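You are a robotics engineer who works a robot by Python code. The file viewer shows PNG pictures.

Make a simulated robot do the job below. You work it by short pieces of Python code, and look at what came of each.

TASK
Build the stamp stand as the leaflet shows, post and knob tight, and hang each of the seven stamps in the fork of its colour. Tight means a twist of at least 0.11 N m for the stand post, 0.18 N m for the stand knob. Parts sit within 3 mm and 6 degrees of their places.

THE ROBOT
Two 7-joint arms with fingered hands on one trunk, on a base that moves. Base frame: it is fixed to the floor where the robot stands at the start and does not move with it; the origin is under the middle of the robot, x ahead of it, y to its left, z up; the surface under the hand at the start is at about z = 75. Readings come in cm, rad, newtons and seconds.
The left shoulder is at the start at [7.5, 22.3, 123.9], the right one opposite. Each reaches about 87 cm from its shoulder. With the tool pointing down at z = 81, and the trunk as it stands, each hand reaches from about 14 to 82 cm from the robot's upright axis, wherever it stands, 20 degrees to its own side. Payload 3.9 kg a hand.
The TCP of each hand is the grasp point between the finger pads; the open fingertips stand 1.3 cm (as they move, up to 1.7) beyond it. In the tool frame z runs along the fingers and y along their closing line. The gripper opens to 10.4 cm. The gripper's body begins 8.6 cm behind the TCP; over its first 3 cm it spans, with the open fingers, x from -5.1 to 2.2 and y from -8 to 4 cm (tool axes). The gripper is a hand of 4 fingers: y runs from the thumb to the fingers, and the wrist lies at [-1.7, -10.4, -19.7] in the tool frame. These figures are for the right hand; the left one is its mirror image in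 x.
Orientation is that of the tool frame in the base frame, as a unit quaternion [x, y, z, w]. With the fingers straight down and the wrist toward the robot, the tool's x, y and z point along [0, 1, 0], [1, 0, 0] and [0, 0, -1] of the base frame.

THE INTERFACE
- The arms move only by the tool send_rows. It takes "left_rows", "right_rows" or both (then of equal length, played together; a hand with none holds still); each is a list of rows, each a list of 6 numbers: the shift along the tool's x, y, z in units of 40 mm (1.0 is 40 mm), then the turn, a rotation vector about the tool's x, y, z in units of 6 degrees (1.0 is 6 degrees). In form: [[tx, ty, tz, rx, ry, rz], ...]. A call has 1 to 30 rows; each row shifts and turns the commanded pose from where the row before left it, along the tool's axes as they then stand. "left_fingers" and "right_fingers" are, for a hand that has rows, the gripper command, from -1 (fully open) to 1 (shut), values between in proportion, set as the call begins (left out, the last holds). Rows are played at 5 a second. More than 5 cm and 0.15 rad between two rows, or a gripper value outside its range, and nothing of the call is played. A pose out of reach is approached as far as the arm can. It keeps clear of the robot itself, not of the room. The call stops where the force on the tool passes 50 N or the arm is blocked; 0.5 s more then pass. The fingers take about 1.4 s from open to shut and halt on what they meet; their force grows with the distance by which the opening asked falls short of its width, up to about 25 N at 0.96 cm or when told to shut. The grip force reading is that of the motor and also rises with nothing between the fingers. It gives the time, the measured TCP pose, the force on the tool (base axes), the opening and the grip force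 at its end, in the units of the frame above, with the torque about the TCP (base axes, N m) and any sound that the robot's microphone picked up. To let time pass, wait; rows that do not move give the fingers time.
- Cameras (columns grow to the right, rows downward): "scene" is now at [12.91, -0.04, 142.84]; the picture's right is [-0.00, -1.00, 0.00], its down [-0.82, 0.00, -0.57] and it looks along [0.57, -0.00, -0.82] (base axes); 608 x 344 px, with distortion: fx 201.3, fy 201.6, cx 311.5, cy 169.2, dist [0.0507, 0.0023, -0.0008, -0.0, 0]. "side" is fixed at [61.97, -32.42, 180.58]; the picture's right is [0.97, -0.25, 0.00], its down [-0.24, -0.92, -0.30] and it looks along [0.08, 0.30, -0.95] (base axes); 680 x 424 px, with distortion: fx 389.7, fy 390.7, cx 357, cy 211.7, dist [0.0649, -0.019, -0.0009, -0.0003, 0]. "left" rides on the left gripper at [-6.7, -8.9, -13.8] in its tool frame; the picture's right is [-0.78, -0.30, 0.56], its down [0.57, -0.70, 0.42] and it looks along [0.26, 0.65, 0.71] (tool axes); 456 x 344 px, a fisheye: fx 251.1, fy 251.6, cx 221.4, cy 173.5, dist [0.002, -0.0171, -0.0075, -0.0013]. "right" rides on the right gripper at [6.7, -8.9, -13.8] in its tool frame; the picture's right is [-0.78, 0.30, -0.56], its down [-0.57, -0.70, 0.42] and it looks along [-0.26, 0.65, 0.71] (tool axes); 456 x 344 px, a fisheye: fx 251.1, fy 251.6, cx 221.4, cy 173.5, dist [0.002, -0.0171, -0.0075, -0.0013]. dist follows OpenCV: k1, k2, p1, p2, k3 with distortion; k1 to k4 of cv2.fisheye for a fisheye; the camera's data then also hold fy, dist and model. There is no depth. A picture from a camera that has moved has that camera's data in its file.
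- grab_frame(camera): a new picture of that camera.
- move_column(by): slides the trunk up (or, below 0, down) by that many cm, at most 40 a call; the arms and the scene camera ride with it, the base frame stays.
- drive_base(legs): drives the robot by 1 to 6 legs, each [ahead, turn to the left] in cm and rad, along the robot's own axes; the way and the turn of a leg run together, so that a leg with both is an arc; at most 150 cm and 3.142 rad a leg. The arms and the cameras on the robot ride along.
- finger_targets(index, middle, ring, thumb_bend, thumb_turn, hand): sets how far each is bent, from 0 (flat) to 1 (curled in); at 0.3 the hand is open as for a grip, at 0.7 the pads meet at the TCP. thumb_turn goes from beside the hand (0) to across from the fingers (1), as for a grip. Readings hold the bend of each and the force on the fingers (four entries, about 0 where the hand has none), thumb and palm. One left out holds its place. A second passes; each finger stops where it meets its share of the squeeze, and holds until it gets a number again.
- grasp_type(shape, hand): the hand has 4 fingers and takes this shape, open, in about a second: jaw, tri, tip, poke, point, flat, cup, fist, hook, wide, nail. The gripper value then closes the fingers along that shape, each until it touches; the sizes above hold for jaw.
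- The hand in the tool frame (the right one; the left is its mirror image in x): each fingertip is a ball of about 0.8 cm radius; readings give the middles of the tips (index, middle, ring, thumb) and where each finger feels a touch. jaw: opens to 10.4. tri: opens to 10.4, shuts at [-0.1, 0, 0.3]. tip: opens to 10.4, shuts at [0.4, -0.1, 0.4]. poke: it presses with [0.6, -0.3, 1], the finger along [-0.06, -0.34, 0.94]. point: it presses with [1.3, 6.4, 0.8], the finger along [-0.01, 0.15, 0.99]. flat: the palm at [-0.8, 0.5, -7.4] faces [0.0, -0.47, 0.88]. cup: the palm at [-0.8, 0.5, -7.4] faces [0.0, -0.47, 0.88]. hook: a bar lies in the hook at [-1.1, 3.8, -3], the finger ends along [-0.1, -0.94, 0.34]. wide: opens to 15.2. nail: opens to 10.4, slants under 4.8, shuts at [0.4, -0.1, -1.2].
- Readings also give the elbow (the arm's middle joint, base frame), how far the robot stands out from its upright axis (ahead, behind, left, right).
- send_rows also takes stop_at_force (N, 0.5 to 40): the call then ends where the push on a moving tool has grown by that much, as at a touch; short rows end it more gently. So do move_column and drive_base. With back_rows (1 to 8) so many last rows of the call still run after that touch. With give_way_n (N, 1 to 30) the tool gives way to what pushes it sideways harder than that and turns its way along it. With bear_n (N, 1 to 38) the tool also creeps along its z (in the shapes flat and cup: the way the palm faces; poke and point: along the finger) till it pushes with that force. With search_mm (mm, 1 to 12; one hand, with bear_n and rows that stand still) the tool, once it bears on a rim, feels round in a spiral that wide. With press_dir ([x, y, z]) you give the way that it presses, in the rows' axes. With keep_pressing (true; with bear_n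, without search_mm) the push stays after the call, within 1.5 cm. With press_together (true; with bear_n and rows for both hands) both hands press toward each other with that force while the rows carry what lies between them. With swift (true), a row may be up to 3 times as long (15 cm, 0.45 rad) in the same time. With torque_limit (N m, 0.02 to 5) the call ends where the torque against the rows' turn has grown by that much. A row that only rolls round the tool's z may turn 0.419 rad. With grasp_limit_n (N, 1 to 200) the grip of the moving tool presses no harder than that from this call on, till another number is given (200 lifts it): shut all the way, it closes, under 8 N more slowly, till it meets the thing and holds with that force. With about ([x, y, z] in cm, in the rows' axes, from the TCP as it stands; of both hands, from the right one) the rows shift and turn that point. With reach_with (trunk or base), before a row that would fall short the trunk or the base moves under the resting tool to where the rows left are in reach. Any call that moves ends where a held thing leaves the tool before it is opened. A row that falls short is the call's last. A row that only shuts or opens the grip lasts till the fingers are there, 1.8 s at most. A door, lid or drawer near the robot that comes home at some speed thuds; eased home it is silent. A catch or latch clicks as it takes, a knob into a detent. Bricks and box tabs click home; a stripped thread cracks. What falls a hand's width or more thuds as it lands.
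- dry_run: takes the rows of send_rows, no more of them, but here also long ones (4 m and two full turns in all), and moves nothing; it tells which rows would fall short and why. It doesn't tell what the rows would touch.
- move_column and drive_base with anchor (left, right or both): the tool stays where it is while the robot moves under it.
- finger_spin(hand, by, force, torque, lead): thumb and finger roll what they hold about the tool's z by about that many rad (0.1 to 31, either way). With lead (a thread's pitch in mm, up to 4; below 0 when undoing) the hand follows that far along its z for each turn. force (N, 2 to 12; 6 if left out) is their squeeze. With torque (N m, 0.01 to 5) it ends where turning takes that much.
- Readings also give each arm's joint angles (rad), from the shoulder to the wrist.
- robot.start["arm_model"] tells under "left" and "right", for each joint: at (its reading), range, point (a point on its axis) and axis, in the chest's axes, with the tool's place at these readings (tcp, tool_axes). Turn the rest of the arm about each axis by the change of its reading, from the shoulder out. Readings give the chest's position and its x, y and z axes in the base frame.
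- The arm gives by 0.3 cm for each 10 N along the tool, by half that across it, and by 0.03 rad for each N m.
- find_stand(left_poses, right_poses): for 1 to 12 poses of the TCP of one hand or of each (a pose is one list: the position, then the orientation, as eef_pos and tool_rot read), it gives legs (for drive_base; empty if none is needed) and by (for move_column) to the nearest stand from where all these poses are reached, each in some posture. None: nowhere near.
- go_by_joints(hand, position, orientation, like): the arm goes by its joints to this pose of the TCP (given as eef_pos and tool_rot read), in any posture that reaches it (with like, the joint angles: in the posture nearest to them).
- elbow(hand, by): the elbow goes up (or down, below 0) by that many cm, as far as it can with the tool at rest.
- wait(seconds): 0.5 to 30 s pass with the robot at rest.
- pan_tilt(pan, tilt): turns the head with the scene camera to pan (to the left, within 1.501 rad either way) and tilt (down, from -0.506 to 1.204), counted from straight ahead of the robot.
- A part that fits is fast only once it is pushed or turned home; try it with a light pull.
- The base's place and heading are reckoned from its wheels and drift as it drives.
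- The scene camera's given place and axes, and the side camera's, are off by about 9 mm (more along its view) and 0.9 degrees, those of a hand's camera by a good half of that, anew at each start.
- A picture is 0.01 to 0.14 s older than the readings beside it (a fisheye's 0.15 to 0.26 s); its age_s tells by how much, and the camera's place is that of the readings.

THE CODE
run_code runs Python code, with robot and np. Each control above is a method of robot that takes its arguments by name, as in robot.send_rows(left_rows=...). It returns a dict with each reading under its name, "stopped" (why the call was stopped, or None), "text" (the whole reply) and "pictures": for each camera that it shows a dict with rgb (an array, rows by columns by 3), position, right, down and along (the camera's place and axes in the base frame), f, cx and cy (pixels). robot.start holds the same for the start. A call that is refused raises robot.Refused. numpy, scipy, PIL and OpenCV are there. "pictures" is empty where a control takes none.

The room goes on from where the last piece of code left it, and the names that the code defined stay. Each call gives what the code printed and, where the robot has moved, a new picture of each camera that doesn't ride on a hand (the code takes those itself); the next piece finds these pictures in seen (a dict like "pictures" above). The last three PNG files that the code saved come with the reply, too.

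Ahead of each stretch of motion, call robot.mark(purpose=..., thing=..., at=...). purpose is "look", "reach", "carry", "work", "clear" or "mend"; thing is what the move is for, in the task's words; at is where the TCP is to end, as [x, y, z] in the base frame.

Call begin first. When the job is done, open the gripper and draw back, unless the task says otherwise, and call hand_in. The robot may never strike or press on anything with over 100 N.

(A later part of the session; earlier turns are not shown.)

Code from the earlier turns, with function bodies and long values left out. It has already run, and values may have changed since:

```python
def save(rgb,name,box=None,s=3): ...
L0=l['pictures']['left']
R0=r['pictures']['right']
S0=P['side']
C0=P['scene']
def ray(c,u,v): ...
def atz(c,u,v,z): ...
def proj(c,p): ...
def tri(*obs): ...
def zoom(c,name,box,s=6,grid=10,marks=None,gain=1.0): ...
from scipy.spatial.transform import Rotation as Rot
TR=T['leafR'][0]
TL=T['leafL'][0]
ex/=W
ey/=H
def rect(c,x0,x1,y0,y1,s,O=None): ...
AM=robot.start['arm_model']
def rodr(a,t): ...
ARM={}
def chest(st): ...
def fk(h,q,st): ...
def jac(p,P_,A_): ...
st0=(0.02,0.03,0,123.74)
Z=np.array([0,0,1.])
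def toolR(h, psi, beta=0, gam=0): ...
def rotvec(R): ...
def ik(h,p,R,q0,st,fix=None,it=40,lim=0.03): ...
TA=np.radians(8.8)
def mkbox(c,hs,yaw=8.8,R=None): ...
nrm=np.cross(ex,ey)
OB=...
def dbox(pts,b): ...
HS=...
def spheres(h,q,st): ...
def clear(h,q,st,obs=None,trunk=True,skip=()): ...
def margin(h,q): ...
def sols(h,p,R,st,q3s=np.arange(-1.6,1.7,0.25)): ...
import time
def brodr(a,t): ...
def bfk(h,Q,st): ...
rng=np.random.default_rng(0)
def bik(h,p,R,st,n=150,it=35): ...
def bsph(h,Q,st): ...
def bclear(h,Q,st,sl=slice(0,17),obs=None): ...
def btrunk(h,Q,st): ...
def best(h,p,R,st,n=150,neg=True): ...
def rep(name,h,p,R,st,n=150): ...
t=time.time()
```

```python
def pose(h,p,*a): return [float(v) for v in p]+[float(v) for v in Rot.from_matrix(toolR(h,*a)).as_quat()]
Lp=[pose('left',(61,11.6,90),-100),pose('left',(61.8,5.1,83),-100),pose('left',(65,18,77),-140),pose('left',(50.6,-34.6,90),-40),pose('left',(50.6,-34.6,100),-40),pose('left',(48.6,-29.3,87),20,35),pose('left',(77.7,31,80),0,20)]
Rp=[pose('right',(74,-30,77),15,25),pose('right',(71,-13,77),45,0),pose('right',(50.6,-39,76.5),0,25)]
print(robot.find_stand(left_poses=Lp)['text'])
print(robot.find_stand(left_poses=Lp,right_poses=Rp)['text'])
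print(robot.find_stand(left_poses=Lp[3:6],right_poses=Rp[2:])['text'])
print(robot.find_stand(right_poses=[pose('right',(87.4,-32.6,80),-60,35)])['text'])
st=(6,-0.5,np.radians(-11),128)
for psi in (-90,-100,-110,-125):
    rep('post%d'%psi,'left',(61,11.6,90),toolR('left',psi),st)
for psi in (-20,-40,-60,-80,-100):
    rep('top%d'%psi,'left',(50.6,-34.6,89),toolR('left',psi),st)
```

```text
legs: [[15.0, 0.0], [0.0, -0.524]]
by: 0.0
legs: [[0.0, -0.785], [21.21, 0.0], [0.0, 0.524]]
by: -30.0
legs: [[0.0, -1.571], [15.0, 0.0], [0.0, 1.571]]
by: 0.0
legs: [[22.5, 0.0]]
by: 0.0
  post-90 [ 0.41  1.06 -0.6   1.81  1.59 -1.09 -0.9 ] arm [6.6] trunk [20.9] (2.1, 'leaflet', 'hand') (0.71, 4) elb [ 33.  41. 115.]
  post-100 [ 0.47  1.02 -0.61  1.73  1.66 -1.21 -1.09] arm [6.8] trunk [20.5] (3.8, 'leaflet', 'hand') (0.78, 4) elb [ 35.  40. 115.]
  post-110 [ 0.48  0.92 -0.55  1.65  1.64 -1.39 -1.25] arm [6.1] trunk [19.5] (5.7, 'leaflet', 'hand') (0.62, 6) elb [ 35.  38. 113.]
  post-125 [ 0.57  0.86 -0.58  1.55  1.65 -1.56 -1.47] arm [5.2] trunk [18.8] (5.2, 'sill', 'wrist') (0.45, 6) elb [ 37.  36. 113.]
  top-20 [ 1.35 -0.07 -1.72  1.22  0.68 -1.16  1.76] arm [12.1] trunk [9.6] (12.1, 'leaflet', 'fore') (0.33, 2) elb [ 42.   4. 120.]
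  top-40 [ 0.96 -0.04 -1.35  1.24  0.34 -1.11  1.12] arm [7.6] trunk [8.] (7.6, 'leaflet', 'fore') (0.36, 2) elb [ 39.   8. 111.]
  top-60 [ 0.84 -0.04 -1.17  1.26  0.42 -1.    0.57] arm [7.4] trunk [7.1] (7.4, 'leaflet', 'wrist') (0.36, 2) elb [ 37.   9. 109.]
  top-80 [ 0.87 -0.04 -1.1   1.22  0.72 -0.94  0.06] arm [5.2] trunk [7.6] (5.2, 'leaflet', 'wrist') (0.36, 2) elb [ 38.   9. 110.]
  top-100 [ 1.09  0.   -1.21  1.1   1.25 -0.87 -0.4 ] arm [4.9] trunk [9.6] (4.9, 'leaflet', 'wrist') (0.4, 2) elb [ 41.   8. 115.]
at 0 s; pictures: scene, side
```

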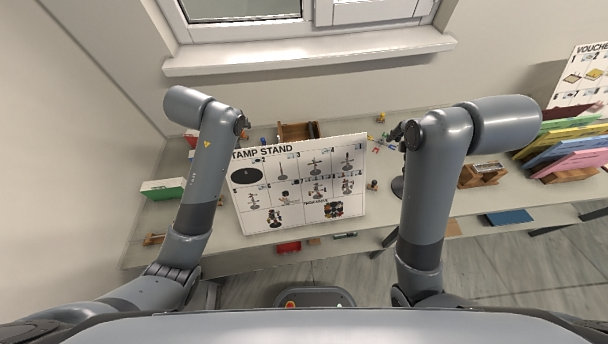

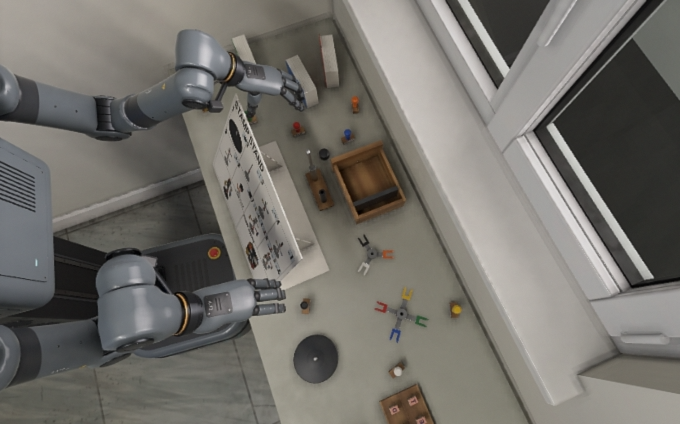

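```python
def rel(ps,st,cur=st0):
    Rc,tc=chest(st); R1,t1=chest(cur)
    p=R1@(Rc.T@(np.array(ps[:3])-tc))+t1; R=R1@Rc.T@Rot.from_quat(ps[3:]).as_matrix()
    return [float(v) for v in p]+[float(v) for v in Rot.from_matrix(R).as_quat()]
Lp+= [pose('left',(50.6,-34.6,89),-70),pose('left',(50.6,-29,87),0,35)]
for x,y,hd,z in [(6,-0.5,-11,128),(6,-0.5,-11,120),(5,-0.7,-17,124)]:
    st=(x,y,np.radians(hd),z); print(x,y,hd,z)
    for i,ps in enumerate(Lp): print('  L',i,robot.find_stand(left_poses=[rel(ps,st)])['text'].replace('\n',' '))
    for i,ps in enumerate(Rp): print('  R',i,robot.find_stand(right_poses=[rel(ps,st)])['text'].replace('\n',' '))
```

```text
6 -0.5 -11 128
  L 0 legs: [] by: 0.0
  L 1 legs: [] by: -10.0
  L 2 legs: [[0.0, 0.464], [16.77, 0.0], [0.0, -0.464]] by: 0.0
  L 3 legs: [[0.0, -1.571], [7.5, 0.0], [0.0, 1.571]] by: 0.0
  L 4 legs: [[0.0, -1.571], [7.5, 0.0], [0.0, 1.571]] by: 0.0
  L 5 legs: [[0.0, -1.571], [7.5, 0.0], [0.0, 1.571]] by: 0.0
  L 6 legs: [[7.5, 0.0]] by: -10.0
  L 7 legs: [[0.0, -0.785], [10.61, 0.0], [0.0, 0.785]] by: 0.0
  L 8 legs: [] by: -10.0
  R 0 legs: [[15.0, 0.0]] by: -10.0
  R 1 legs: [[0.0, 0.464], [16.77, 0.0], [0.0, -0.464]] by: 0.0
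  R 2 legs: [] by: -10.0
6 -0.5 -11 120
  L 0 legs: [] by: 0.0
  L 1 legs: [] by: 0.0
  L 2 legs: [[7.5, 0.0]] by: -10.0
  L 3 legs: [[0.0, -1.571], [7.5, 0.0], [0.0, 1.571]] by: 0.0
  L 4 legs: [[0.0, -1.571], [7.5, 0.0], [0.0, 1.571]] by: 0.0
  L 5 legs: [[0.0, -1.571], [7.5, 0.0], [0.0, 1.571]] by: 0.0
  L 6 legs: [[0.0, 0.785], [10.61, 0.0], [0.0, -0.785]] by: 0.0
  L 7 legs: [[0.0, -1.571], [7.5, 0.0], [0.0, 1.571]] by: 0.0
  L 8 legs: [] by: 0.0
  R 0 legs: [[15.0, 0.0]] by: -10.0
  R 1 legs: [[7.5, 0.0]] by: -10.0
  R 2 legs: [] by: 0.0
5 -0.7 -17 124
  L 0 legs: [] by: 0.0
  L 1 legs: [] by: 0.0
  L 2 legs: [[15.0, 0.0]] by: 0.0
  L 3 legs: [] by: -10.0
  L 4 legs: [] by: 0.0
  L 5 legs: [] by: 0.0
  L 6 legs: [[0.0, 0.785], [10.61, 0.0], [0.0, -0.785]] by: 0.0
  L 7 legs: [[0.0, -1.571], [7.5, 0.0], [0.0, 1.571]] by: 0.0
  L 8 legs: [] by: 0.0
  R 0 legs: [[22.5, 0.0]] by: 0.0
  R 1 legs: [[0.0, 0.464], [16.77, 0.0], [0.0, -0.464]] by: 0.0
  R 2 legs: [] by: -10.0
at 0 s; pictures: scene, side
```

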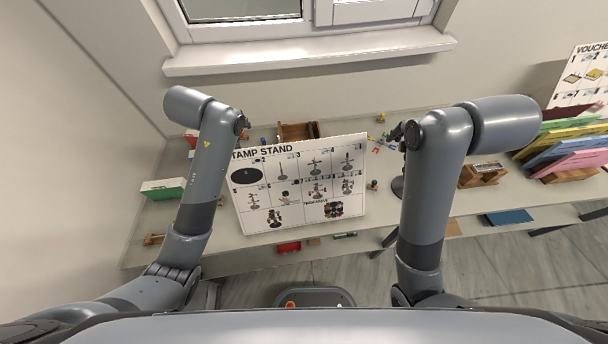

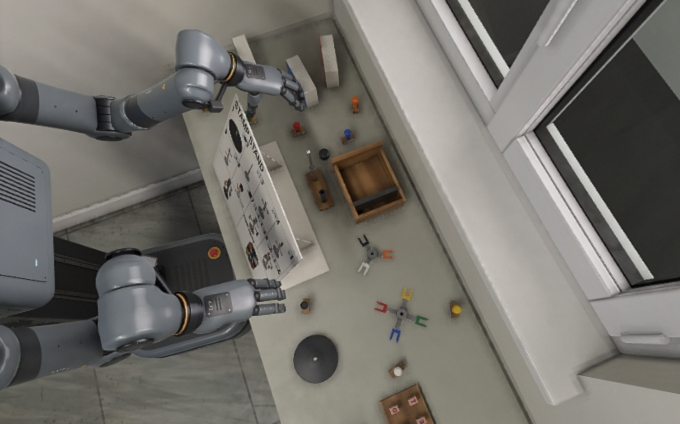

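```python
from scipy.spatial.transform import Slerp
S={k:v for k,v in robot.start.items() if k!='pictures'}
def upd(r):
    for k,v in r.items():
        if k not in('pictures',): S[k]=v
    return r
def cur(h): return np.array(S[h+'_eef_pos'],float),Rot.from_quat(S[h+'_tool_rot']).as_matrix()
def curst():
    a=np.array(S['chest axes']); c=S['chest position']; return (c[0],c[1],np.arctan2(a[0][1],a[0][0]),c[2])
def dense(start,wps,blend=4.0,vl=4.0,va=7.5):
    P_=[start[0]]+[np.array(w[0],float) for w in wps]; Rs=[start[1]]
    for w in wps: Rs.append(Rs[-1] if w[1] is None else w[1])
    s=[0]
    for i in range(len(wps)):
        s.append(s[-1]+max(np.linalg.norm(P_[i+1]-P_[i])/vl,np.degrees(np.linalg.norm(rotvec(Rs[i].T@Rs[i+1])))/va,1e-3))
    s=np.array(s); P_=np.array(P_); sl=Slerp(s,Rot.from_matrix(np.array(Rs)))
    def f(u):
        w=min(blend/vl,u,s[-1]-u); us=np.clip(u+w*np.linspace(-1,1,9),0,s[-1])
        p=np.array([np.interp(us,s,P_[:,k]).mean() for k in range(3)])
        return p,sl(us).mean().as_matrix()
    return f,s[-1]
def plan(h,wps,n=None,blend=4.0,vl=4.0,va=7.5,start=None):
    start=cur(h) if start is None else start
    f,L=dense(start,wps,blend,vl,va)
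    nn=max(int(np.ceil(L+1.0)),2) if L>0.35 else 1
    if n is None or n<nn: n=nn
    v=np.ones(n)
    if n>=3: v[0]=v[-1]=0.5
    u=np.cumsum(v)/v.sum()*L
    return [start]+[f(min(x,L)) for x in u]
def torows(ps):
    return [[float(x) for x in np.r_[a[1].T@(b[0]-a[0])/4,np.degrees(rotvec(a[1].T@b[1]))/6]] for a,b in zip(ps[:-1],ps[1:])]
def sim(h,ps,q=None,st=None,verbose=False,skip=()):
    q=np.array(S[h+'_joint angles'] if q is None else q,float); st=curst() if st is None else st; out=[]
    for p,R in ps[1:]:
        q,n=ik(h,p,R,q,st); c=clear(h,q,st,skip=skip); out.append((q,n,c))
        if verbose: print(p.round(1),q.round(2),round(n,2),c)
    w=min(out,key=lambda o:o[2][0]); print(h,'sim: rows',len(out),'maxerr',round(max(o[1] for o in out),2),'worst',w[2],'at',[o[2] for o in out].index(w[2]),'end q',q.round(2),'elb',fk(h,q,st)[2][3].round(0),'minmargin',min(margin(h,o[0]) for o in out))
    return q
def show(r,hs=('left','right')):
    print('t',r.get('time'),'stopped',r.get('stopped'))
    for h in hs:
        p,R=cur(h); st=curst(); q=np.array(S[h+'_joint angles'])
        print(h,p,'psi %.1f'%np.degrees(np.arctan2(R[1,1],R[0,1])),'z',R[:,2].round(3),'F',S[h+'_ft_force'],'T',S[h+'_wrist_torque'],'w',S[h+'_grip_width'],'gf',S[h+'_grip_force'],'ff',S[h+'_finger forces'])
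        print('   q',q,'elb',S[h+'_elbow'],clear(h,q,st),'chest z',st[3])
    for k in r:
        if k not in robot.start and k not in ('pictures',): print('  ',k,':',r[k])
def relpose(p,R,st):
    Rc,tc=chest(st); R1,t1=chest(curst()); return R1@(Rc.T@(np.array(p,float)-tc))+t1,R1@Rc.T@R
for hd,z in [(-11,124),(-15,124),(-15,130),(-19,124)]:
  st=(5.5,-0.7,np.radians(hd),z)
  for nm,p,R in [('top',(50.6,-34.6,89),toolR('left',-50)),('hi',(50.6,-34.6,101),toolR('left',-50)),('low',(49.6,-29,87),toolR('left',10,35))]:
    pl=plan('left',[((56,20,112),None),((45,0,112),None),relpose(p,R,st)],n=28)
    pr=plan('right',[((35,-55,104),toolR('right',-30)),((35,-55.1,104),toolR('right',-30))],n=len(pl)-1)
    rr=torows(plan('right',[((35,-55,104),toolR('right',-30))])); rr+= [[0]*6]*(len(pl)-1-len(rr))
    d=robot.dry_run(left_rows=torows(pl),right_rows=rr)
    print(hd,z,nm,d['text'].split('\n')[0][:260])
```

```text
-11 124 top right hand would fall short: row 2, 3, 4, 5 (row 2: the arm would meet the robot's body; short by 3.5 cm and 0.052 rad; another posture of the arm reaches the last pose; with reach_with the robot looks for a place from which the rows are in reach)
-11 124 hi right hand would fall short: row 2, 3, 4, 5 (row 2: the arm would meet the robot's body; short by 3.5 cm and 0.052 rad; another posture of the arm reaches the last pose; with reach_with the robot looks for a place from which the rows are in reach)
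-11 124 low right hand would fall short: row 2, 3, 4, 5 (row 2: the arm would meet the robot's body; short by 3.5 cm and 0.052 rad; another posture of the arm reaches the last pose; with reach_with the robot looks for a place from which the rows are in reach)
-15 124 top right hand would fall short: row 2, 3, 4, 5 (row 2: the arm would meet the robot's body; short by 3.5 cm and 0.052 rad; another posture of the arm reaches the last pose; with reach_with the robot looks for a place from which the rows are in reach)
-15 124 hi right hand would fall short: row 2, 3, 4, 5 (row 2: the arm would meet the robot's body; short by 3.5 cm and 0.052 rad; another posture of the arm reaches the last pose; with reach_with the robot looks for a place from which the rows are in reach)
-15 124 low right hand would fall short: row 2, 3, 4, 5 (row 2: the arm would meet the robot's body; short by 3.5 cm and 0.052 rad; another posture of the arm reaches the last pose; with reach_with the robot looks for a place from which the rows are in reach)
-15 130 top right hand would fall short: row 2, 3, 4, 5 (row 2: the arm would meet the robot's body; short by 3.5 cm and 0.052 rad; another posture of the arm reaches the last pose; with reach_with the robot looks for a place from which the rows are in reach)
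-15 130 hi right hand would fall short: row 2, 3, 4, 5 (row 2: the arm would meet the robot's body; short by 3.5 cm and 0.052 rad; another posture of the arm reaches the last pose; with reach_with the robot looks for a place from which the rows are in reach)
-15 130 low right hand would fall short: row 2, 3, 4, 5 (row 2: the arm would meet the robot's body; short by 3.5 cm and 0.052 rad; another posture of the arm reaches the last pose; with reach_with the robot looks for a place from which the rows are in reach)
-19 124 top right hand would fall short: row 2, 3, 4, 5 (row 2: the arm would meet the robot's body; short by 3.5 cm and 0.052 rad; another posture of the arm reaches the last pose; with reach_with the robot looks for a place from which the rows are in reach)
-19 124 hi right hand would fall short: row 2, 3, 4, 5 (row 2: the arm would meet the robot's body; short by 3.5 cm and 0.052 rad; another posture of the arm reaches the last pose; with reach_with the robot looks for a place from which the rows are in reach)
-19 124 low right hand would fall short: row 2, 3, 4, 5 (row 2: the arm would meet the robot's body; short by 3.5 cm and 0.052 rad; another posture of the arm reaches the last pose; with reach_with the robot looks for a place from which the rows are in reach)
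at 0 s; pictures: scene, side
```

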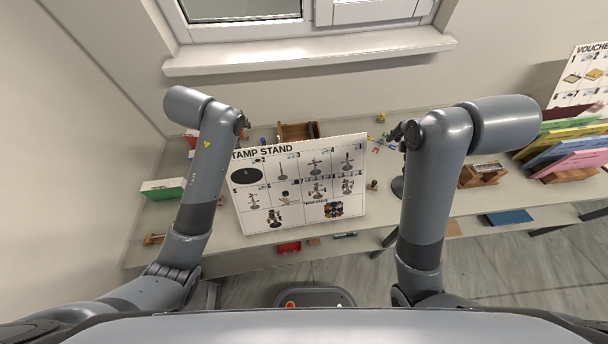

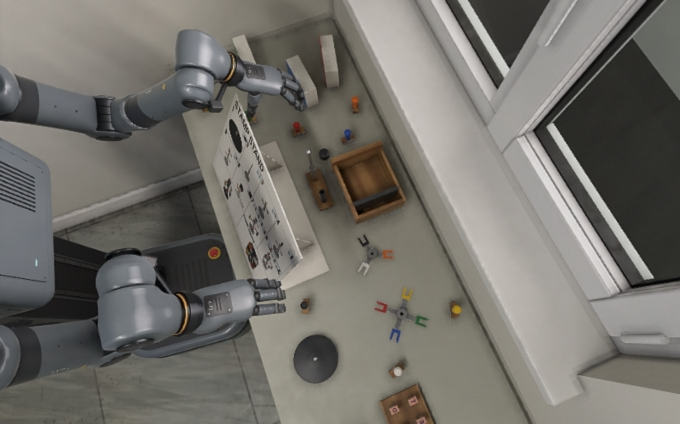

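```python
for hd,z in [(-11,124),(-15,124),(-15,130),(-19,124)]:
  st=(5.5,-0.7,np.radians(hd),z)
  for nm,p,R in [('top',(50.6,-34.6,89),toolR('left',-50)),('hi',(50.6,-34.6,101),toolR('left',-50)),('low',(49.6,-29,87),toolR('left',10,35))]:
    pl=plan('left',[((58,20,108),None),((55,0,108),toolR('left',-30)),relpose(p,R,st)],n=28)
    rr=torows(plan('right',[((52,-30,100),None),((45,-60,100),toolR('right',-30))])); rr+= [[0]*6]*(len(pl)-1-len(rr))
    d=robot.dry_run(left_rows=torows(pl),right_rows=rr)
    print(hd,z,nm,[x[:300] for x in d['text'].split('\n') if 'fingertips' not in x])
```

```text
-11 124 top ['every row is in reach']
-11 124 hi ['every row is in reach']
-11 124 low ['every row is in reach']
-15 124 top ['every row is in reach']
-15 124 hi ['every row is in reach']
-15 124 low ['every row is in reach']
-15 130 top ['every row is in reach']
-15 130 hi ['every row is in reach']
-15 130 low ['every row is in reach']
-19 124 top ['every row is in reach']
-19 124 hi ['every row is in reach']
-19 124 low ['every row is in reach']
at 0 s; pictures: scene, side
```

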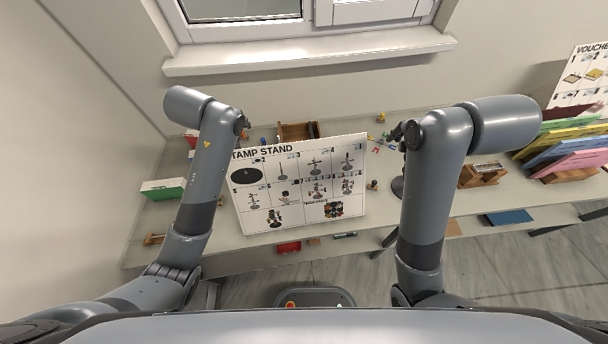

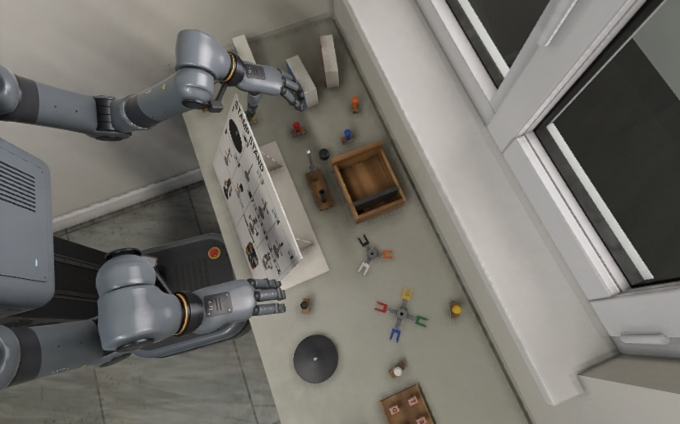

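```python
PICS={'L0':L0,'R0':R0,'S0':S0,'C0':C0}
for k,h in (('L0','left'),('R0','right')): PICS[k]['tool']=cur(h); PICS[k]['cam']=h; PICS[k]['tips']=np.array(S[h+'_fingertips'])
S0['cam']='side'; C0['cam']='scene'
def grab(cam,name):
    c=robot.grab_frame(camera=cam)['pictures'][cam]; c['cam']=cam
    if cam in('left','right'): c['tool']=cur(cam); c['tips']=np.array(S[cam+'_fingertips'])
    c['tools']={h:cur(h) for h in('left','right')}
    PICS[name]=c; return c
robot.mark(purpose='reach',thing='stand post',at=[64.5,10,103])
r=upd(robot.move_column(by=5)); show(r)
grab('left','L1');grab('right','R1');grab('scene','C1')
r=upd(robot.drive_base(legs=[[6,-0.205]])); show(r); print(S['robot x, y, heading'],S['chest position'])
grab('left','L2');grab('right','R2');grab('scene','C2');grab('side','S2')
zoom(PICS['L2'],'a.png',(0,0,456,344),2.5,grid=20)
zoom(PICS['R2'],'b.png',(0,0,456,344),2.5,grid=20)
zoom(PICS['R1'],'c.png',(0,0,456,344),2.5,grid=20)
```

```text
t 1.2 stopped None
left [ 55.86  21.82 103.01] psi 0.1 z [ 0.  0. -1.] F [0.6, -0.1, 0.9] T [-0.01, -0.05, 0.02] w 10.38 gf 0.1 ff [0.1, 0.0, 0.0, 0.0, 0.1, 0.0]
   q [ 0.257  0.262 -0.178  2.077  0.131 -1.642  0.342] elb [17.83, 28.91, 102.34] (3.8, 'leaflet', 'hand') chest z 128.81
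right [ 43.34 -21.23 109.28] psi -0.1 z [-0.001 -0.001 -1.   ] F [0.1, 0.4, -0.3] T [0.0, 0.0, 0.01] w 10.36 gf 0.1 ff [0.0, 0.0, 0.0, 0.0, 0.0, 0.0]
   q [ 0.119 -0.042 -0.178  2.508 -0.159 -1.986  0.098] elb [13.26, -20.38, 100.43] (5.8, 'trunk', 'upper') chest z 128.81
t 3.0 stopped None
left [ 64.82   9.73 103.12] psi -11.6 z [ 0.002  0.001 -1.   ] F [0.1, 0.2, 0.0] T [0.01, -0.01, 0.01] w 10.38 gf 0.0 ff [0.1, 0.0, 0.1, 0.1, 0.1, 0.0]
   q [ 0.257  0.262 -0.176  2.077  0.131 -1.642  0.342] elb [28.78, 24.21, 102.69] (7.7, 'leaflet', 'fore') chest z 128.88
right [ 43.92 -30.04 109.42] psi -11.4 z [ 0.  0. -1.] F [0.4, -0.1, 0.5] T [0.03, -0.03, 0.01] w 10.36 gf 0.0 ff [0.1, 0.0, 0.0, 0.0, 0.1, 0.1]
   q [ 0.12  -0.042 -0.175  2.508 -0.157 -1.988  0.098] elb [14.74, -23.5, 100.44] (5.8, 'trunk', 'upper') chest z 128.88
[5.51, -0.94, -0.199] [5.75, -0.51, 128.88]
at 3 s; pictures: scene, side, a.png, b.png, c.png
```

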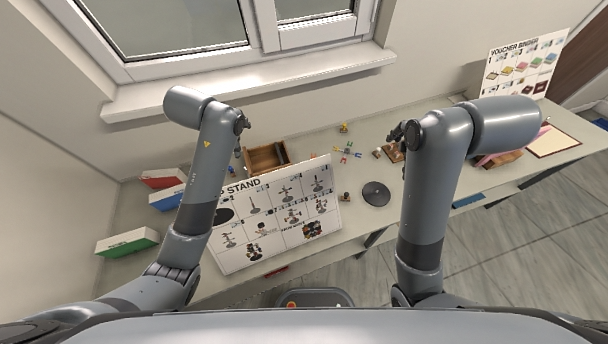

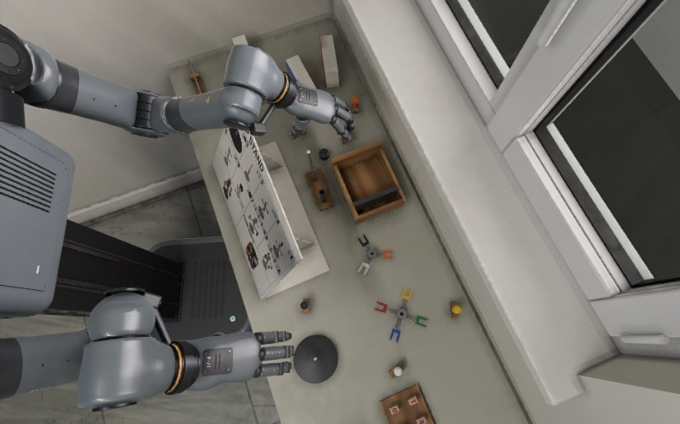

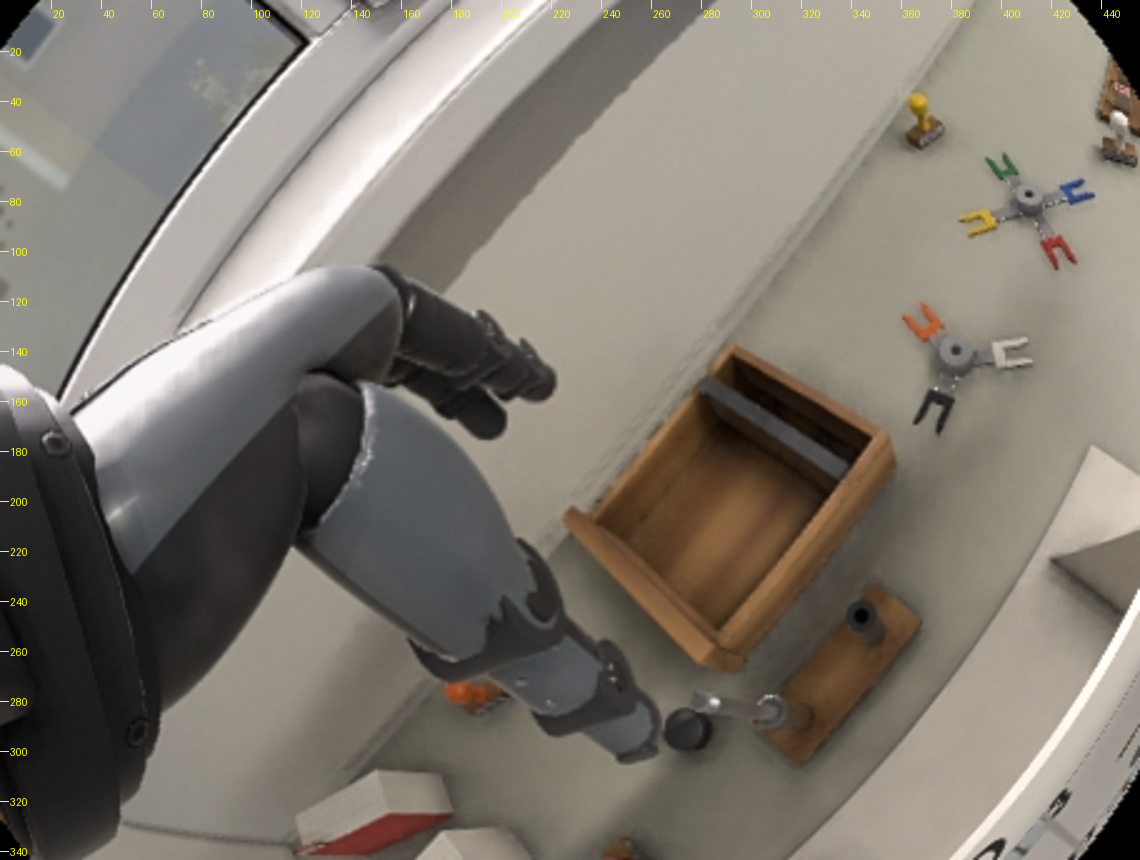

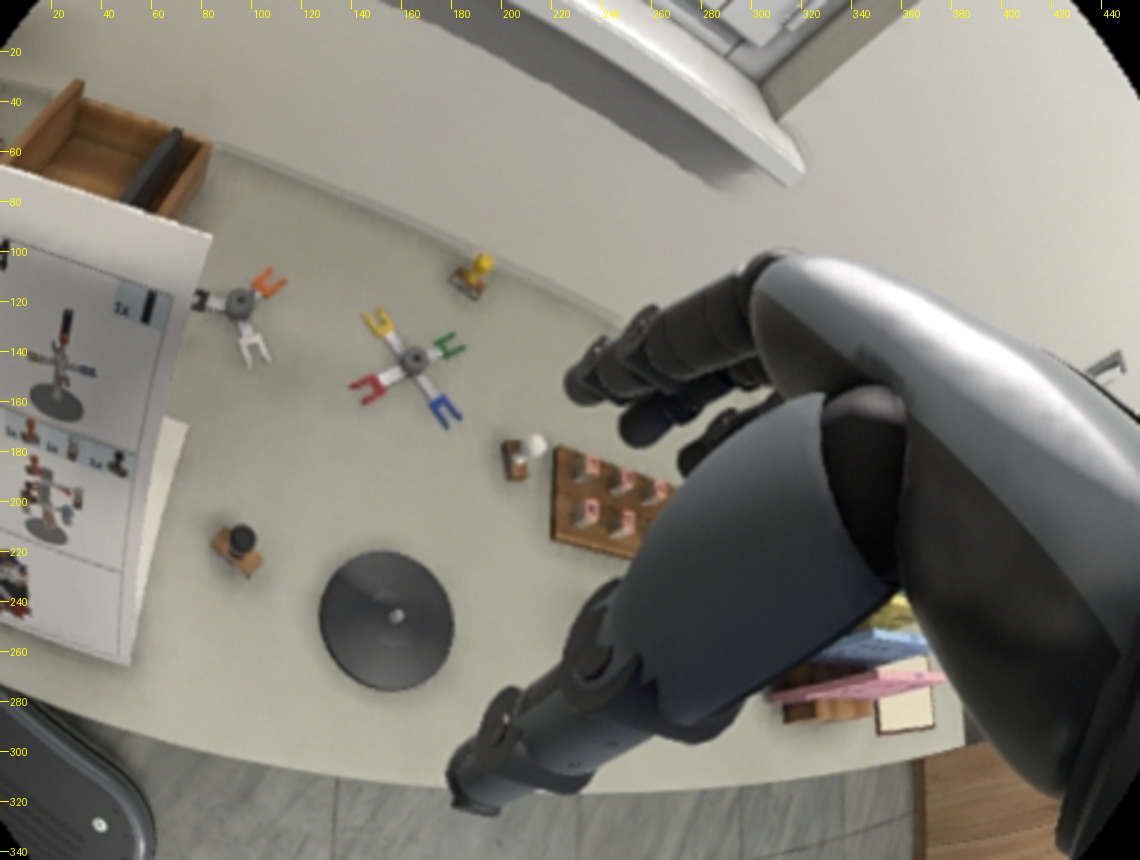

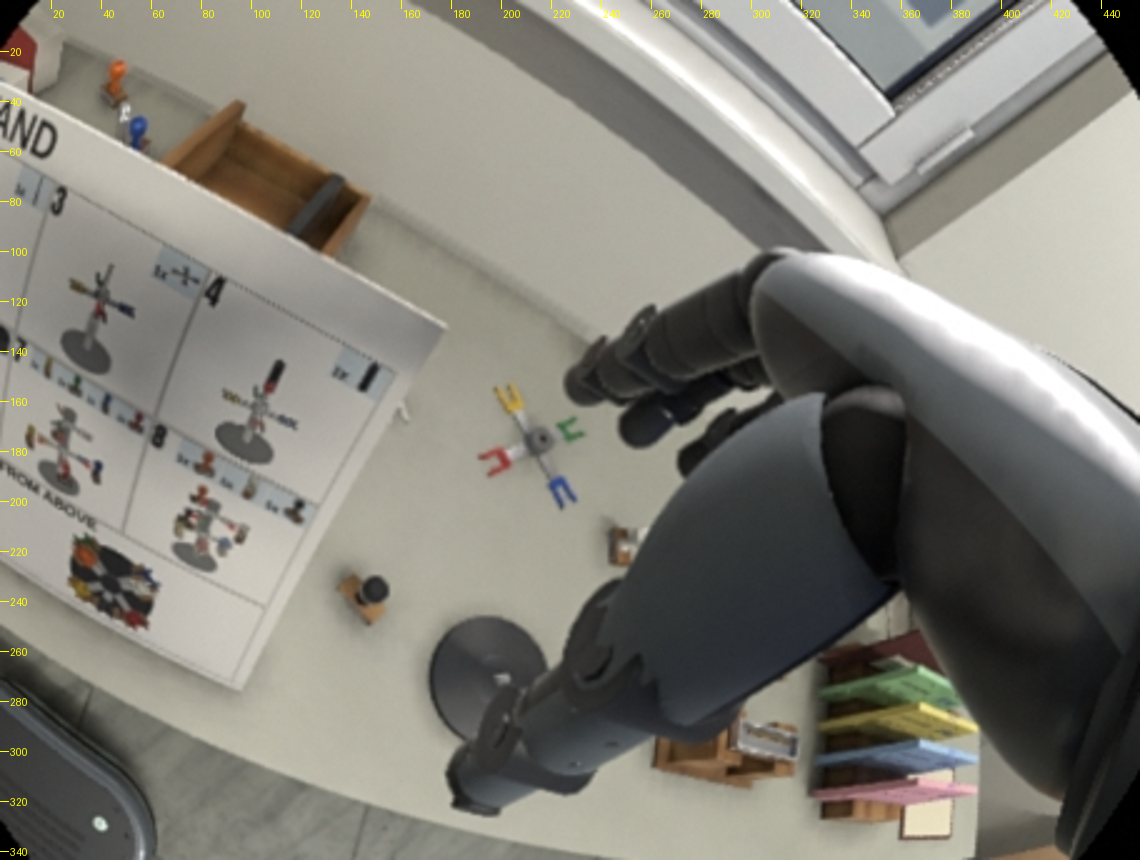

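```python
robot.mark(purpose='reach',thing='stand post',at=[61,11.6,90])
r=upd(robot.grasp_type(shape='tip',hand='left')); print(S['left_fingertips'],S['left_bend'],S['left_grip_width'])
robot.mark(purpose='reach',thing='stand base',at=[47,-37.5,77])
r=upd(robot.grasp_type(shape='poke',hand='right')); print(S['right_fingertips'],S['right_bend'],S['right_grip_width'])
grab('left','L3');grab('right','R3');grab('side','S3');grab('scene','C3')
zoom(PICS['L3'],'a.png',(0,0,456,344),2.5,grid=20)
zoom(PICS['R3'],'b.png',(0,0,456,344),2.5,grid=20)
zoom(PICS['S3'],'c.png',(220,40,400,220),6,grid=20,gain=1.3)
```

```text
[[-1.18, 5.82, 0.3], [1.16, -0.29, -4.41], [3.03, -0.7, -5.23], [-0.08, -5.94, 0.08]] [0.32, 0.92, 0.94, 0.3, 0.98] 9.81
[[0.55, -0.64, 0.16], [-1.12, -0.33, -3.92], [-3.02, -0.63, -4.94], [1.82, 0.17, -3.43]] [0.73, 0.9, 0.93, 1.0, 0.84] 0.0
at 5 s; pictures: scene, side, a.png, b.png, c.png
```

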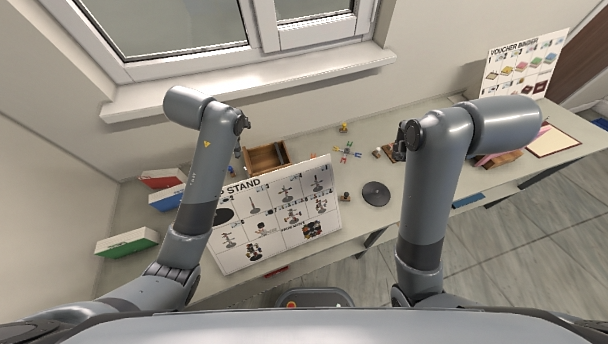

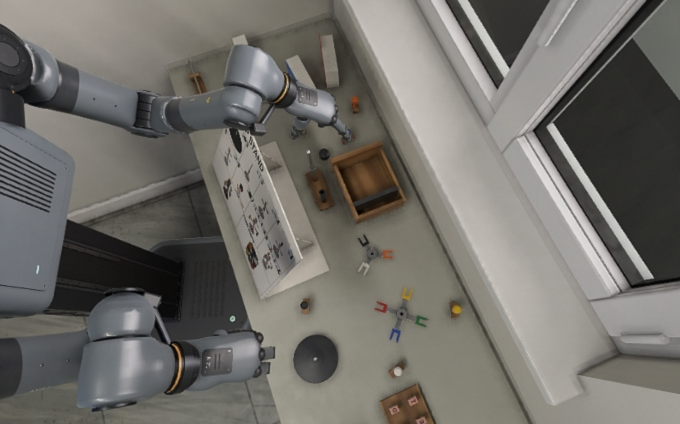

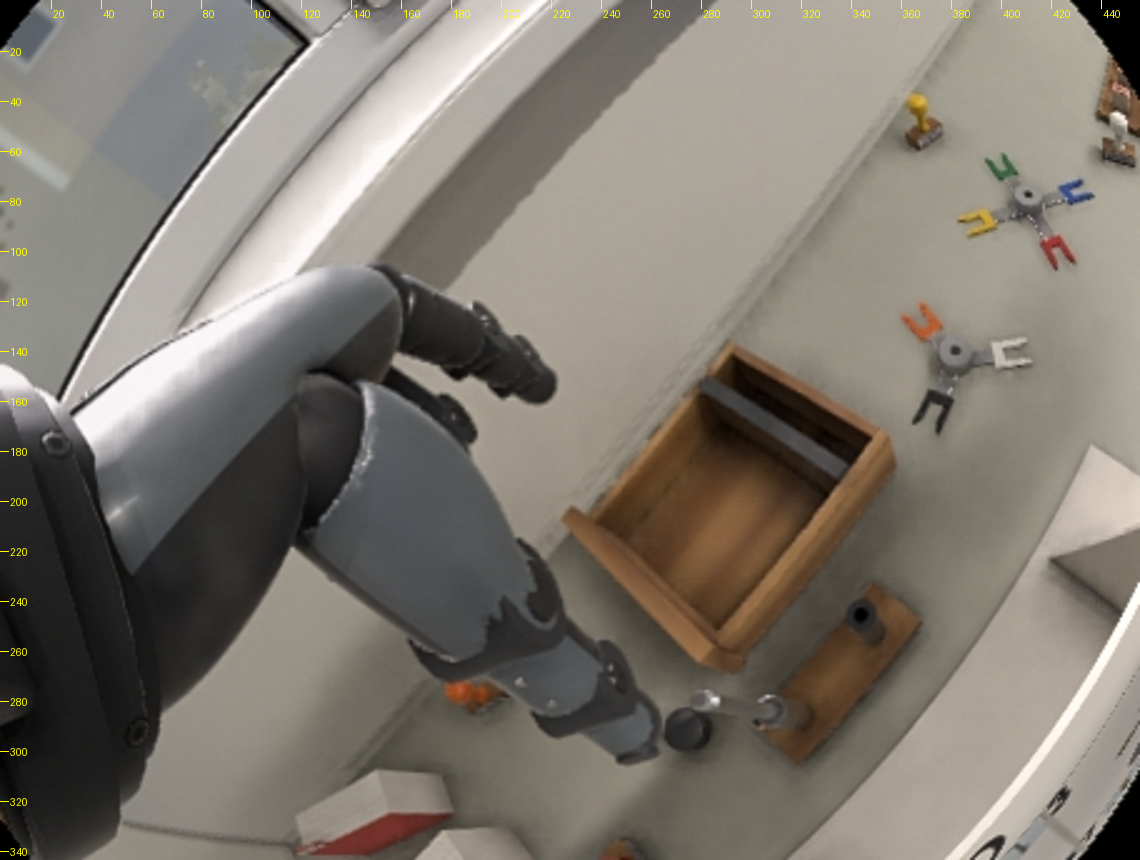

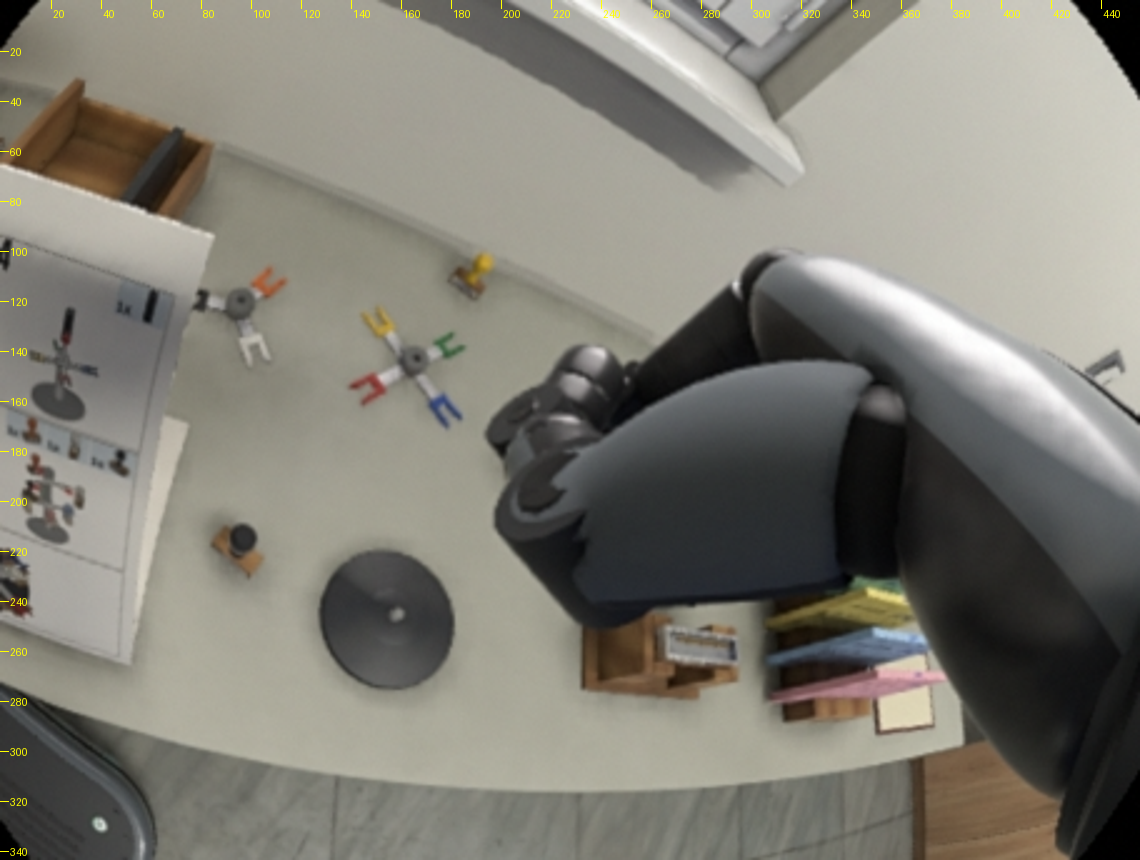

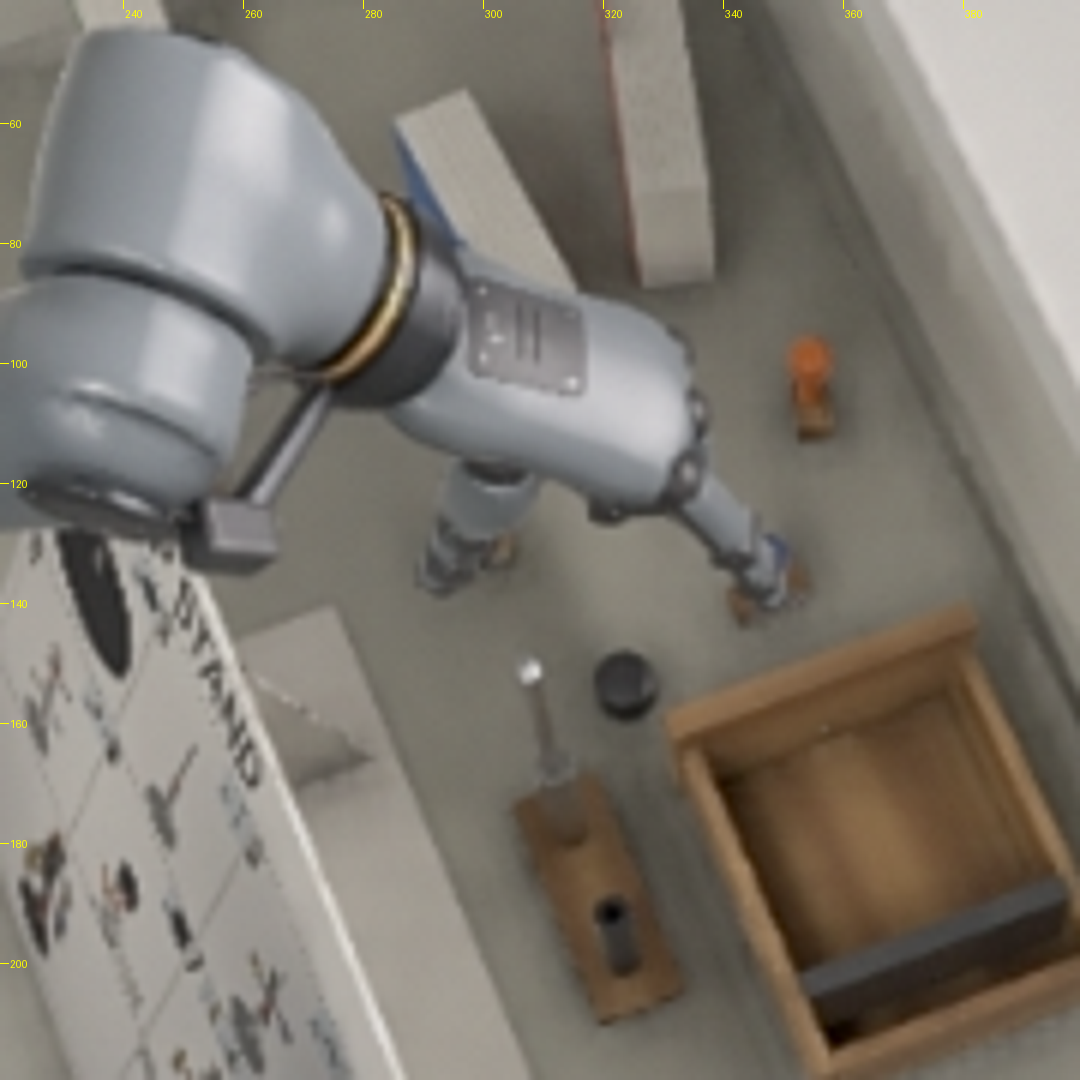

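```python
def both(wl,wr,**k):
    a=plan('left',wl,**k); b=plan('right',wr,**k); n=max(len(a),len(b))-1
    return plan('left',wl,n=n,**k),plan('right',wr,n=n,**k)
def dry(**k):
    d=robot.dry_run(**k); print([x[:400] for x in d['text'].split('\n') if 'fingertips' not in x])
pl,pr=both([((61,11.8,99),toolR('left',-105))],[((45.5,-38,84),toolR('right',10,0,20))])
ql=sim('left',pl,verbose=True); qr=sim('right',pr)
sim('left',plan('left',[((61,11.6,92.3),None)],start=pl[-1]),q=ql)
dry(left_rows=torows(pl),right_rows=torows(pr))
```

```text
[ 64.7   9.8 102.9] [ 0.25  0.28 -0.16  2.09  0.18 -1.63  0.28] 0.0 (7.7, 'leaflet', 'fore')
[ 64.4   9.9 102.6] [ 0.23  0.3  -0.13  2.1   0.29 -1.61  0.17] 0.0 (7.7, 'leaflet', 'fore')
[ 64.1  10.1 102.3] [ 0.23  0.33 -0.1   2.1   0.4  -1.59  0.06] 0.0 (7.6, 'leaflet', 'fore')
[ 63.8  10.3 102. ] [ 0.22  0.35 -0.08  2.09  0.51 -1.59 -0.05] 0.0 (7.4, 'leaflet', 'fore')
[ 63.5  10.4 101.6] [ 0.22  0.37 -0.05  2.08  0.62 -1.59 -0.17] 0.0 (7.2, 'leaflet', 'fore')
[ 63.2  10.6 101.3] [ 0.23  0.4  -0.03  2.06  0.72 -1.6  -0.28] 0.0 (7.0, 'leaflet', 'fore')
[ 62.9  10.7 101. ] [ 0.24  0.42 -0.01  2.04  0.82 -1.62 -0.4 ] 0.0 (6.7, 'leaflet', 'fore')
[ 62.6  10.9 100.7] [ 0.25  0.44  0.    2.01  0.92 -1.65 -0.51] 0.0 (6.5, 'leaflet', 'fore')
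[ 62.3  11.1 100.4] [ 0.27  0.46  0.01  1.97  1.   -1.68 -0.62] 0.0 (6.2, 'leaflet', 'fore')
[ 62.   11.2 100.1] [ 0.29  0.48  0.01  1.93  1.08 -1.71 -0.72] 0.0 (5.8, 'leaflet', 'fore')
[61.7 11.4 99.8] [ 0.31  0.5   0.    1.89  1.15 -1.75 -0.83] 0.0 (5.6, 'leaflet', 'fore')
[61.4 11.6 99.5] [ 0.34  0.52 -0.01  1.85  1.21 -1.79 -0.93] 0.0 (5.3, 'leaflet', 'fore')
[61.1 11.7 99.2] [ 0.36  0.53 -0.02  1.81  1.26 -1.84 -1.03] 0.0 (5.1, 'leaflet', 'fore')
[61.  11.8 99. ] [ 0.38  0.54 -0.03  1.79  1.29 -1.86 -1.08] 0.0 (4.9, 'leaflet', 'fore')
left sim: rows 14 maxerr 0.0 worst (4.9, 'leaflet', 'fore') at 13 end q [ 0.38  0.54 -0.03  1.79  1.29 -1.86 -1.08] elb [ 33.  31. 107.] minmargin (0.15, 6)
right sim: rows 14 maxerr 0.69 worst (3.5, 'trunk', 'upper') at 2 end q [-0.36  0.02  0.16  2.04  0.74 -0.92 -0.79] elb [  0. -23. 101.] minmargin (0.03, 4)
left sim: rows 3 maxerr 0.0 worst (2.6, 'leaflet', 'fore') at 2 end q [ 0.32  0.51 -0.1   1.69  1.21 -1.75 -1.21] elb [ 32.  30. 106.] minmargin (0.17, 6)
['every row is in reach']
at 5 s; pictures: scene, side
```

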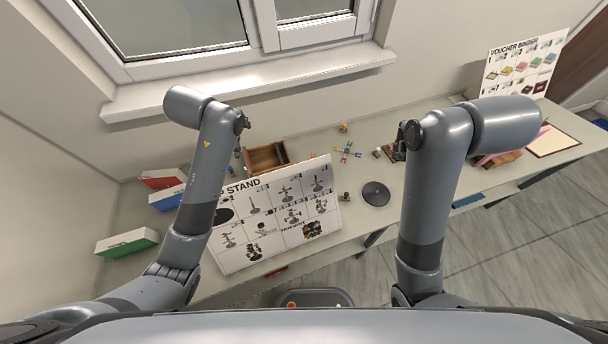

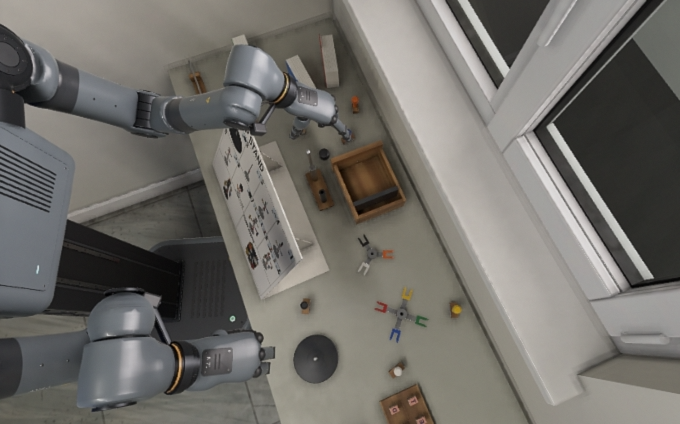

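```python
robot.mark(purpose='reach',thing='stand post',at=[61,11.8,99])
r=upd(robot.elbow(hand='left',by=13)); show(r,('left',))
pl,pr=both([((61,11.8,99),toolR('left',-105))],[((47,-33,100),toolR('right',-3,0,7)),((45.5,-38,84),toolR('right',10,0,20))])
ql=sim('left',pl); qr=sim('right',pr)
r=upd(robot.send_rows(left_rows=torows(pl),right_rows=torows(pr),left_fingers=0.2)); show(r); print(S['left_fingertips'], r['pictures'].keys())
grab('left','L4');grab('right','R4');grab('side','S4');grab('scene','C4')
zoom(PICS['L4'],'a.png',(0,0,456,344),2.5,grid=20)
zoom(PICS['R4'],'b.png',(0,0,456,344),2.5,grid=20)
```

```text
t 7.2 stopped None
left [ 64.89   9.69 103.03] psi -11.6 z [ 0.002  0.001 -1.   ] F [-1.1, 0.9, 0.6] T [0.0, -0.01, 0.02] w 9.82 gf 0.1 ff [0.0, 0.1, 0.0, 0.0, 0.1, 0.0]
   q [ 0.396  1.004 -0.546  2.166  0.579 -1.361  0.925] elb [33.16, 39.91, 114.37] (9.4, 'leaflet', 'hand') chest z 128.72
left sim: rows 14 maxerr 0.0 worst (6.1, 'leaflet', 'hand') at 13 end q [ 0.53  1.09 -0.5   1.8   1.77 -1.37 -1.06] elb [ 36.  40. 118.] minmargin (0.34, 4)
right sim: rows 14 maxerr 0.46 worst (5.1, 'trunk', 'upper') at 0 end q [-0.38  0.1   0.12  2.05  0.75 -0.87 -0.73] elb [ -1. -25. 101.] minmargin (0.03, 4)
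t 10.5 stopped None
left [60.88 11.67 98.99] psi -105.1 z [-0.002  0.    -1.   ] F [-0.2, -0.3, 0.0] T [-0.03, 0.03, -0.01] w 4.17 gf 0.1 ff [0.0, 0.0, 0.1, 0.0, 0.1, 0.1]
   q [ 0.518  1.077 -0.476  1.808  1.756 -1.389 -1.052] elb [35.43, 40.12, 118.04] (5.9, 'leaflet', 'hand') chest z 128.73
right [ 45.38 -38.16  84.09] psi 10.1 z [ 0.337  0.059 -0.94 ] F [-0.1, -0.1, 0.3] T [0.01, -0.04, -0.02] w 0.0 gf 0.0 ff [0.1, 0.0, 0.0, 0.0, 0.1, 0.0]
   q [-0.424  0.405 -0.047  2.046  0.763 -0.648 -0.469] elb [-3.98, -32.47, 103.7] (10.1, 'table', 'hand') chest z 128.73
   left joints allow a turn about the tool's z of : [2.443, -2.618]
   right joints allow a turn about the tool's z of : [0.524, -4.887]
[[-0.9, 2.85, 0.4], [1.12, -0.25, -4.58], [3.0, -0.67, -5.36], [0.0, -3.03, 0.28]] dict_keys([])
at 10 s; pictures: scene, side, a.png, b.png
```

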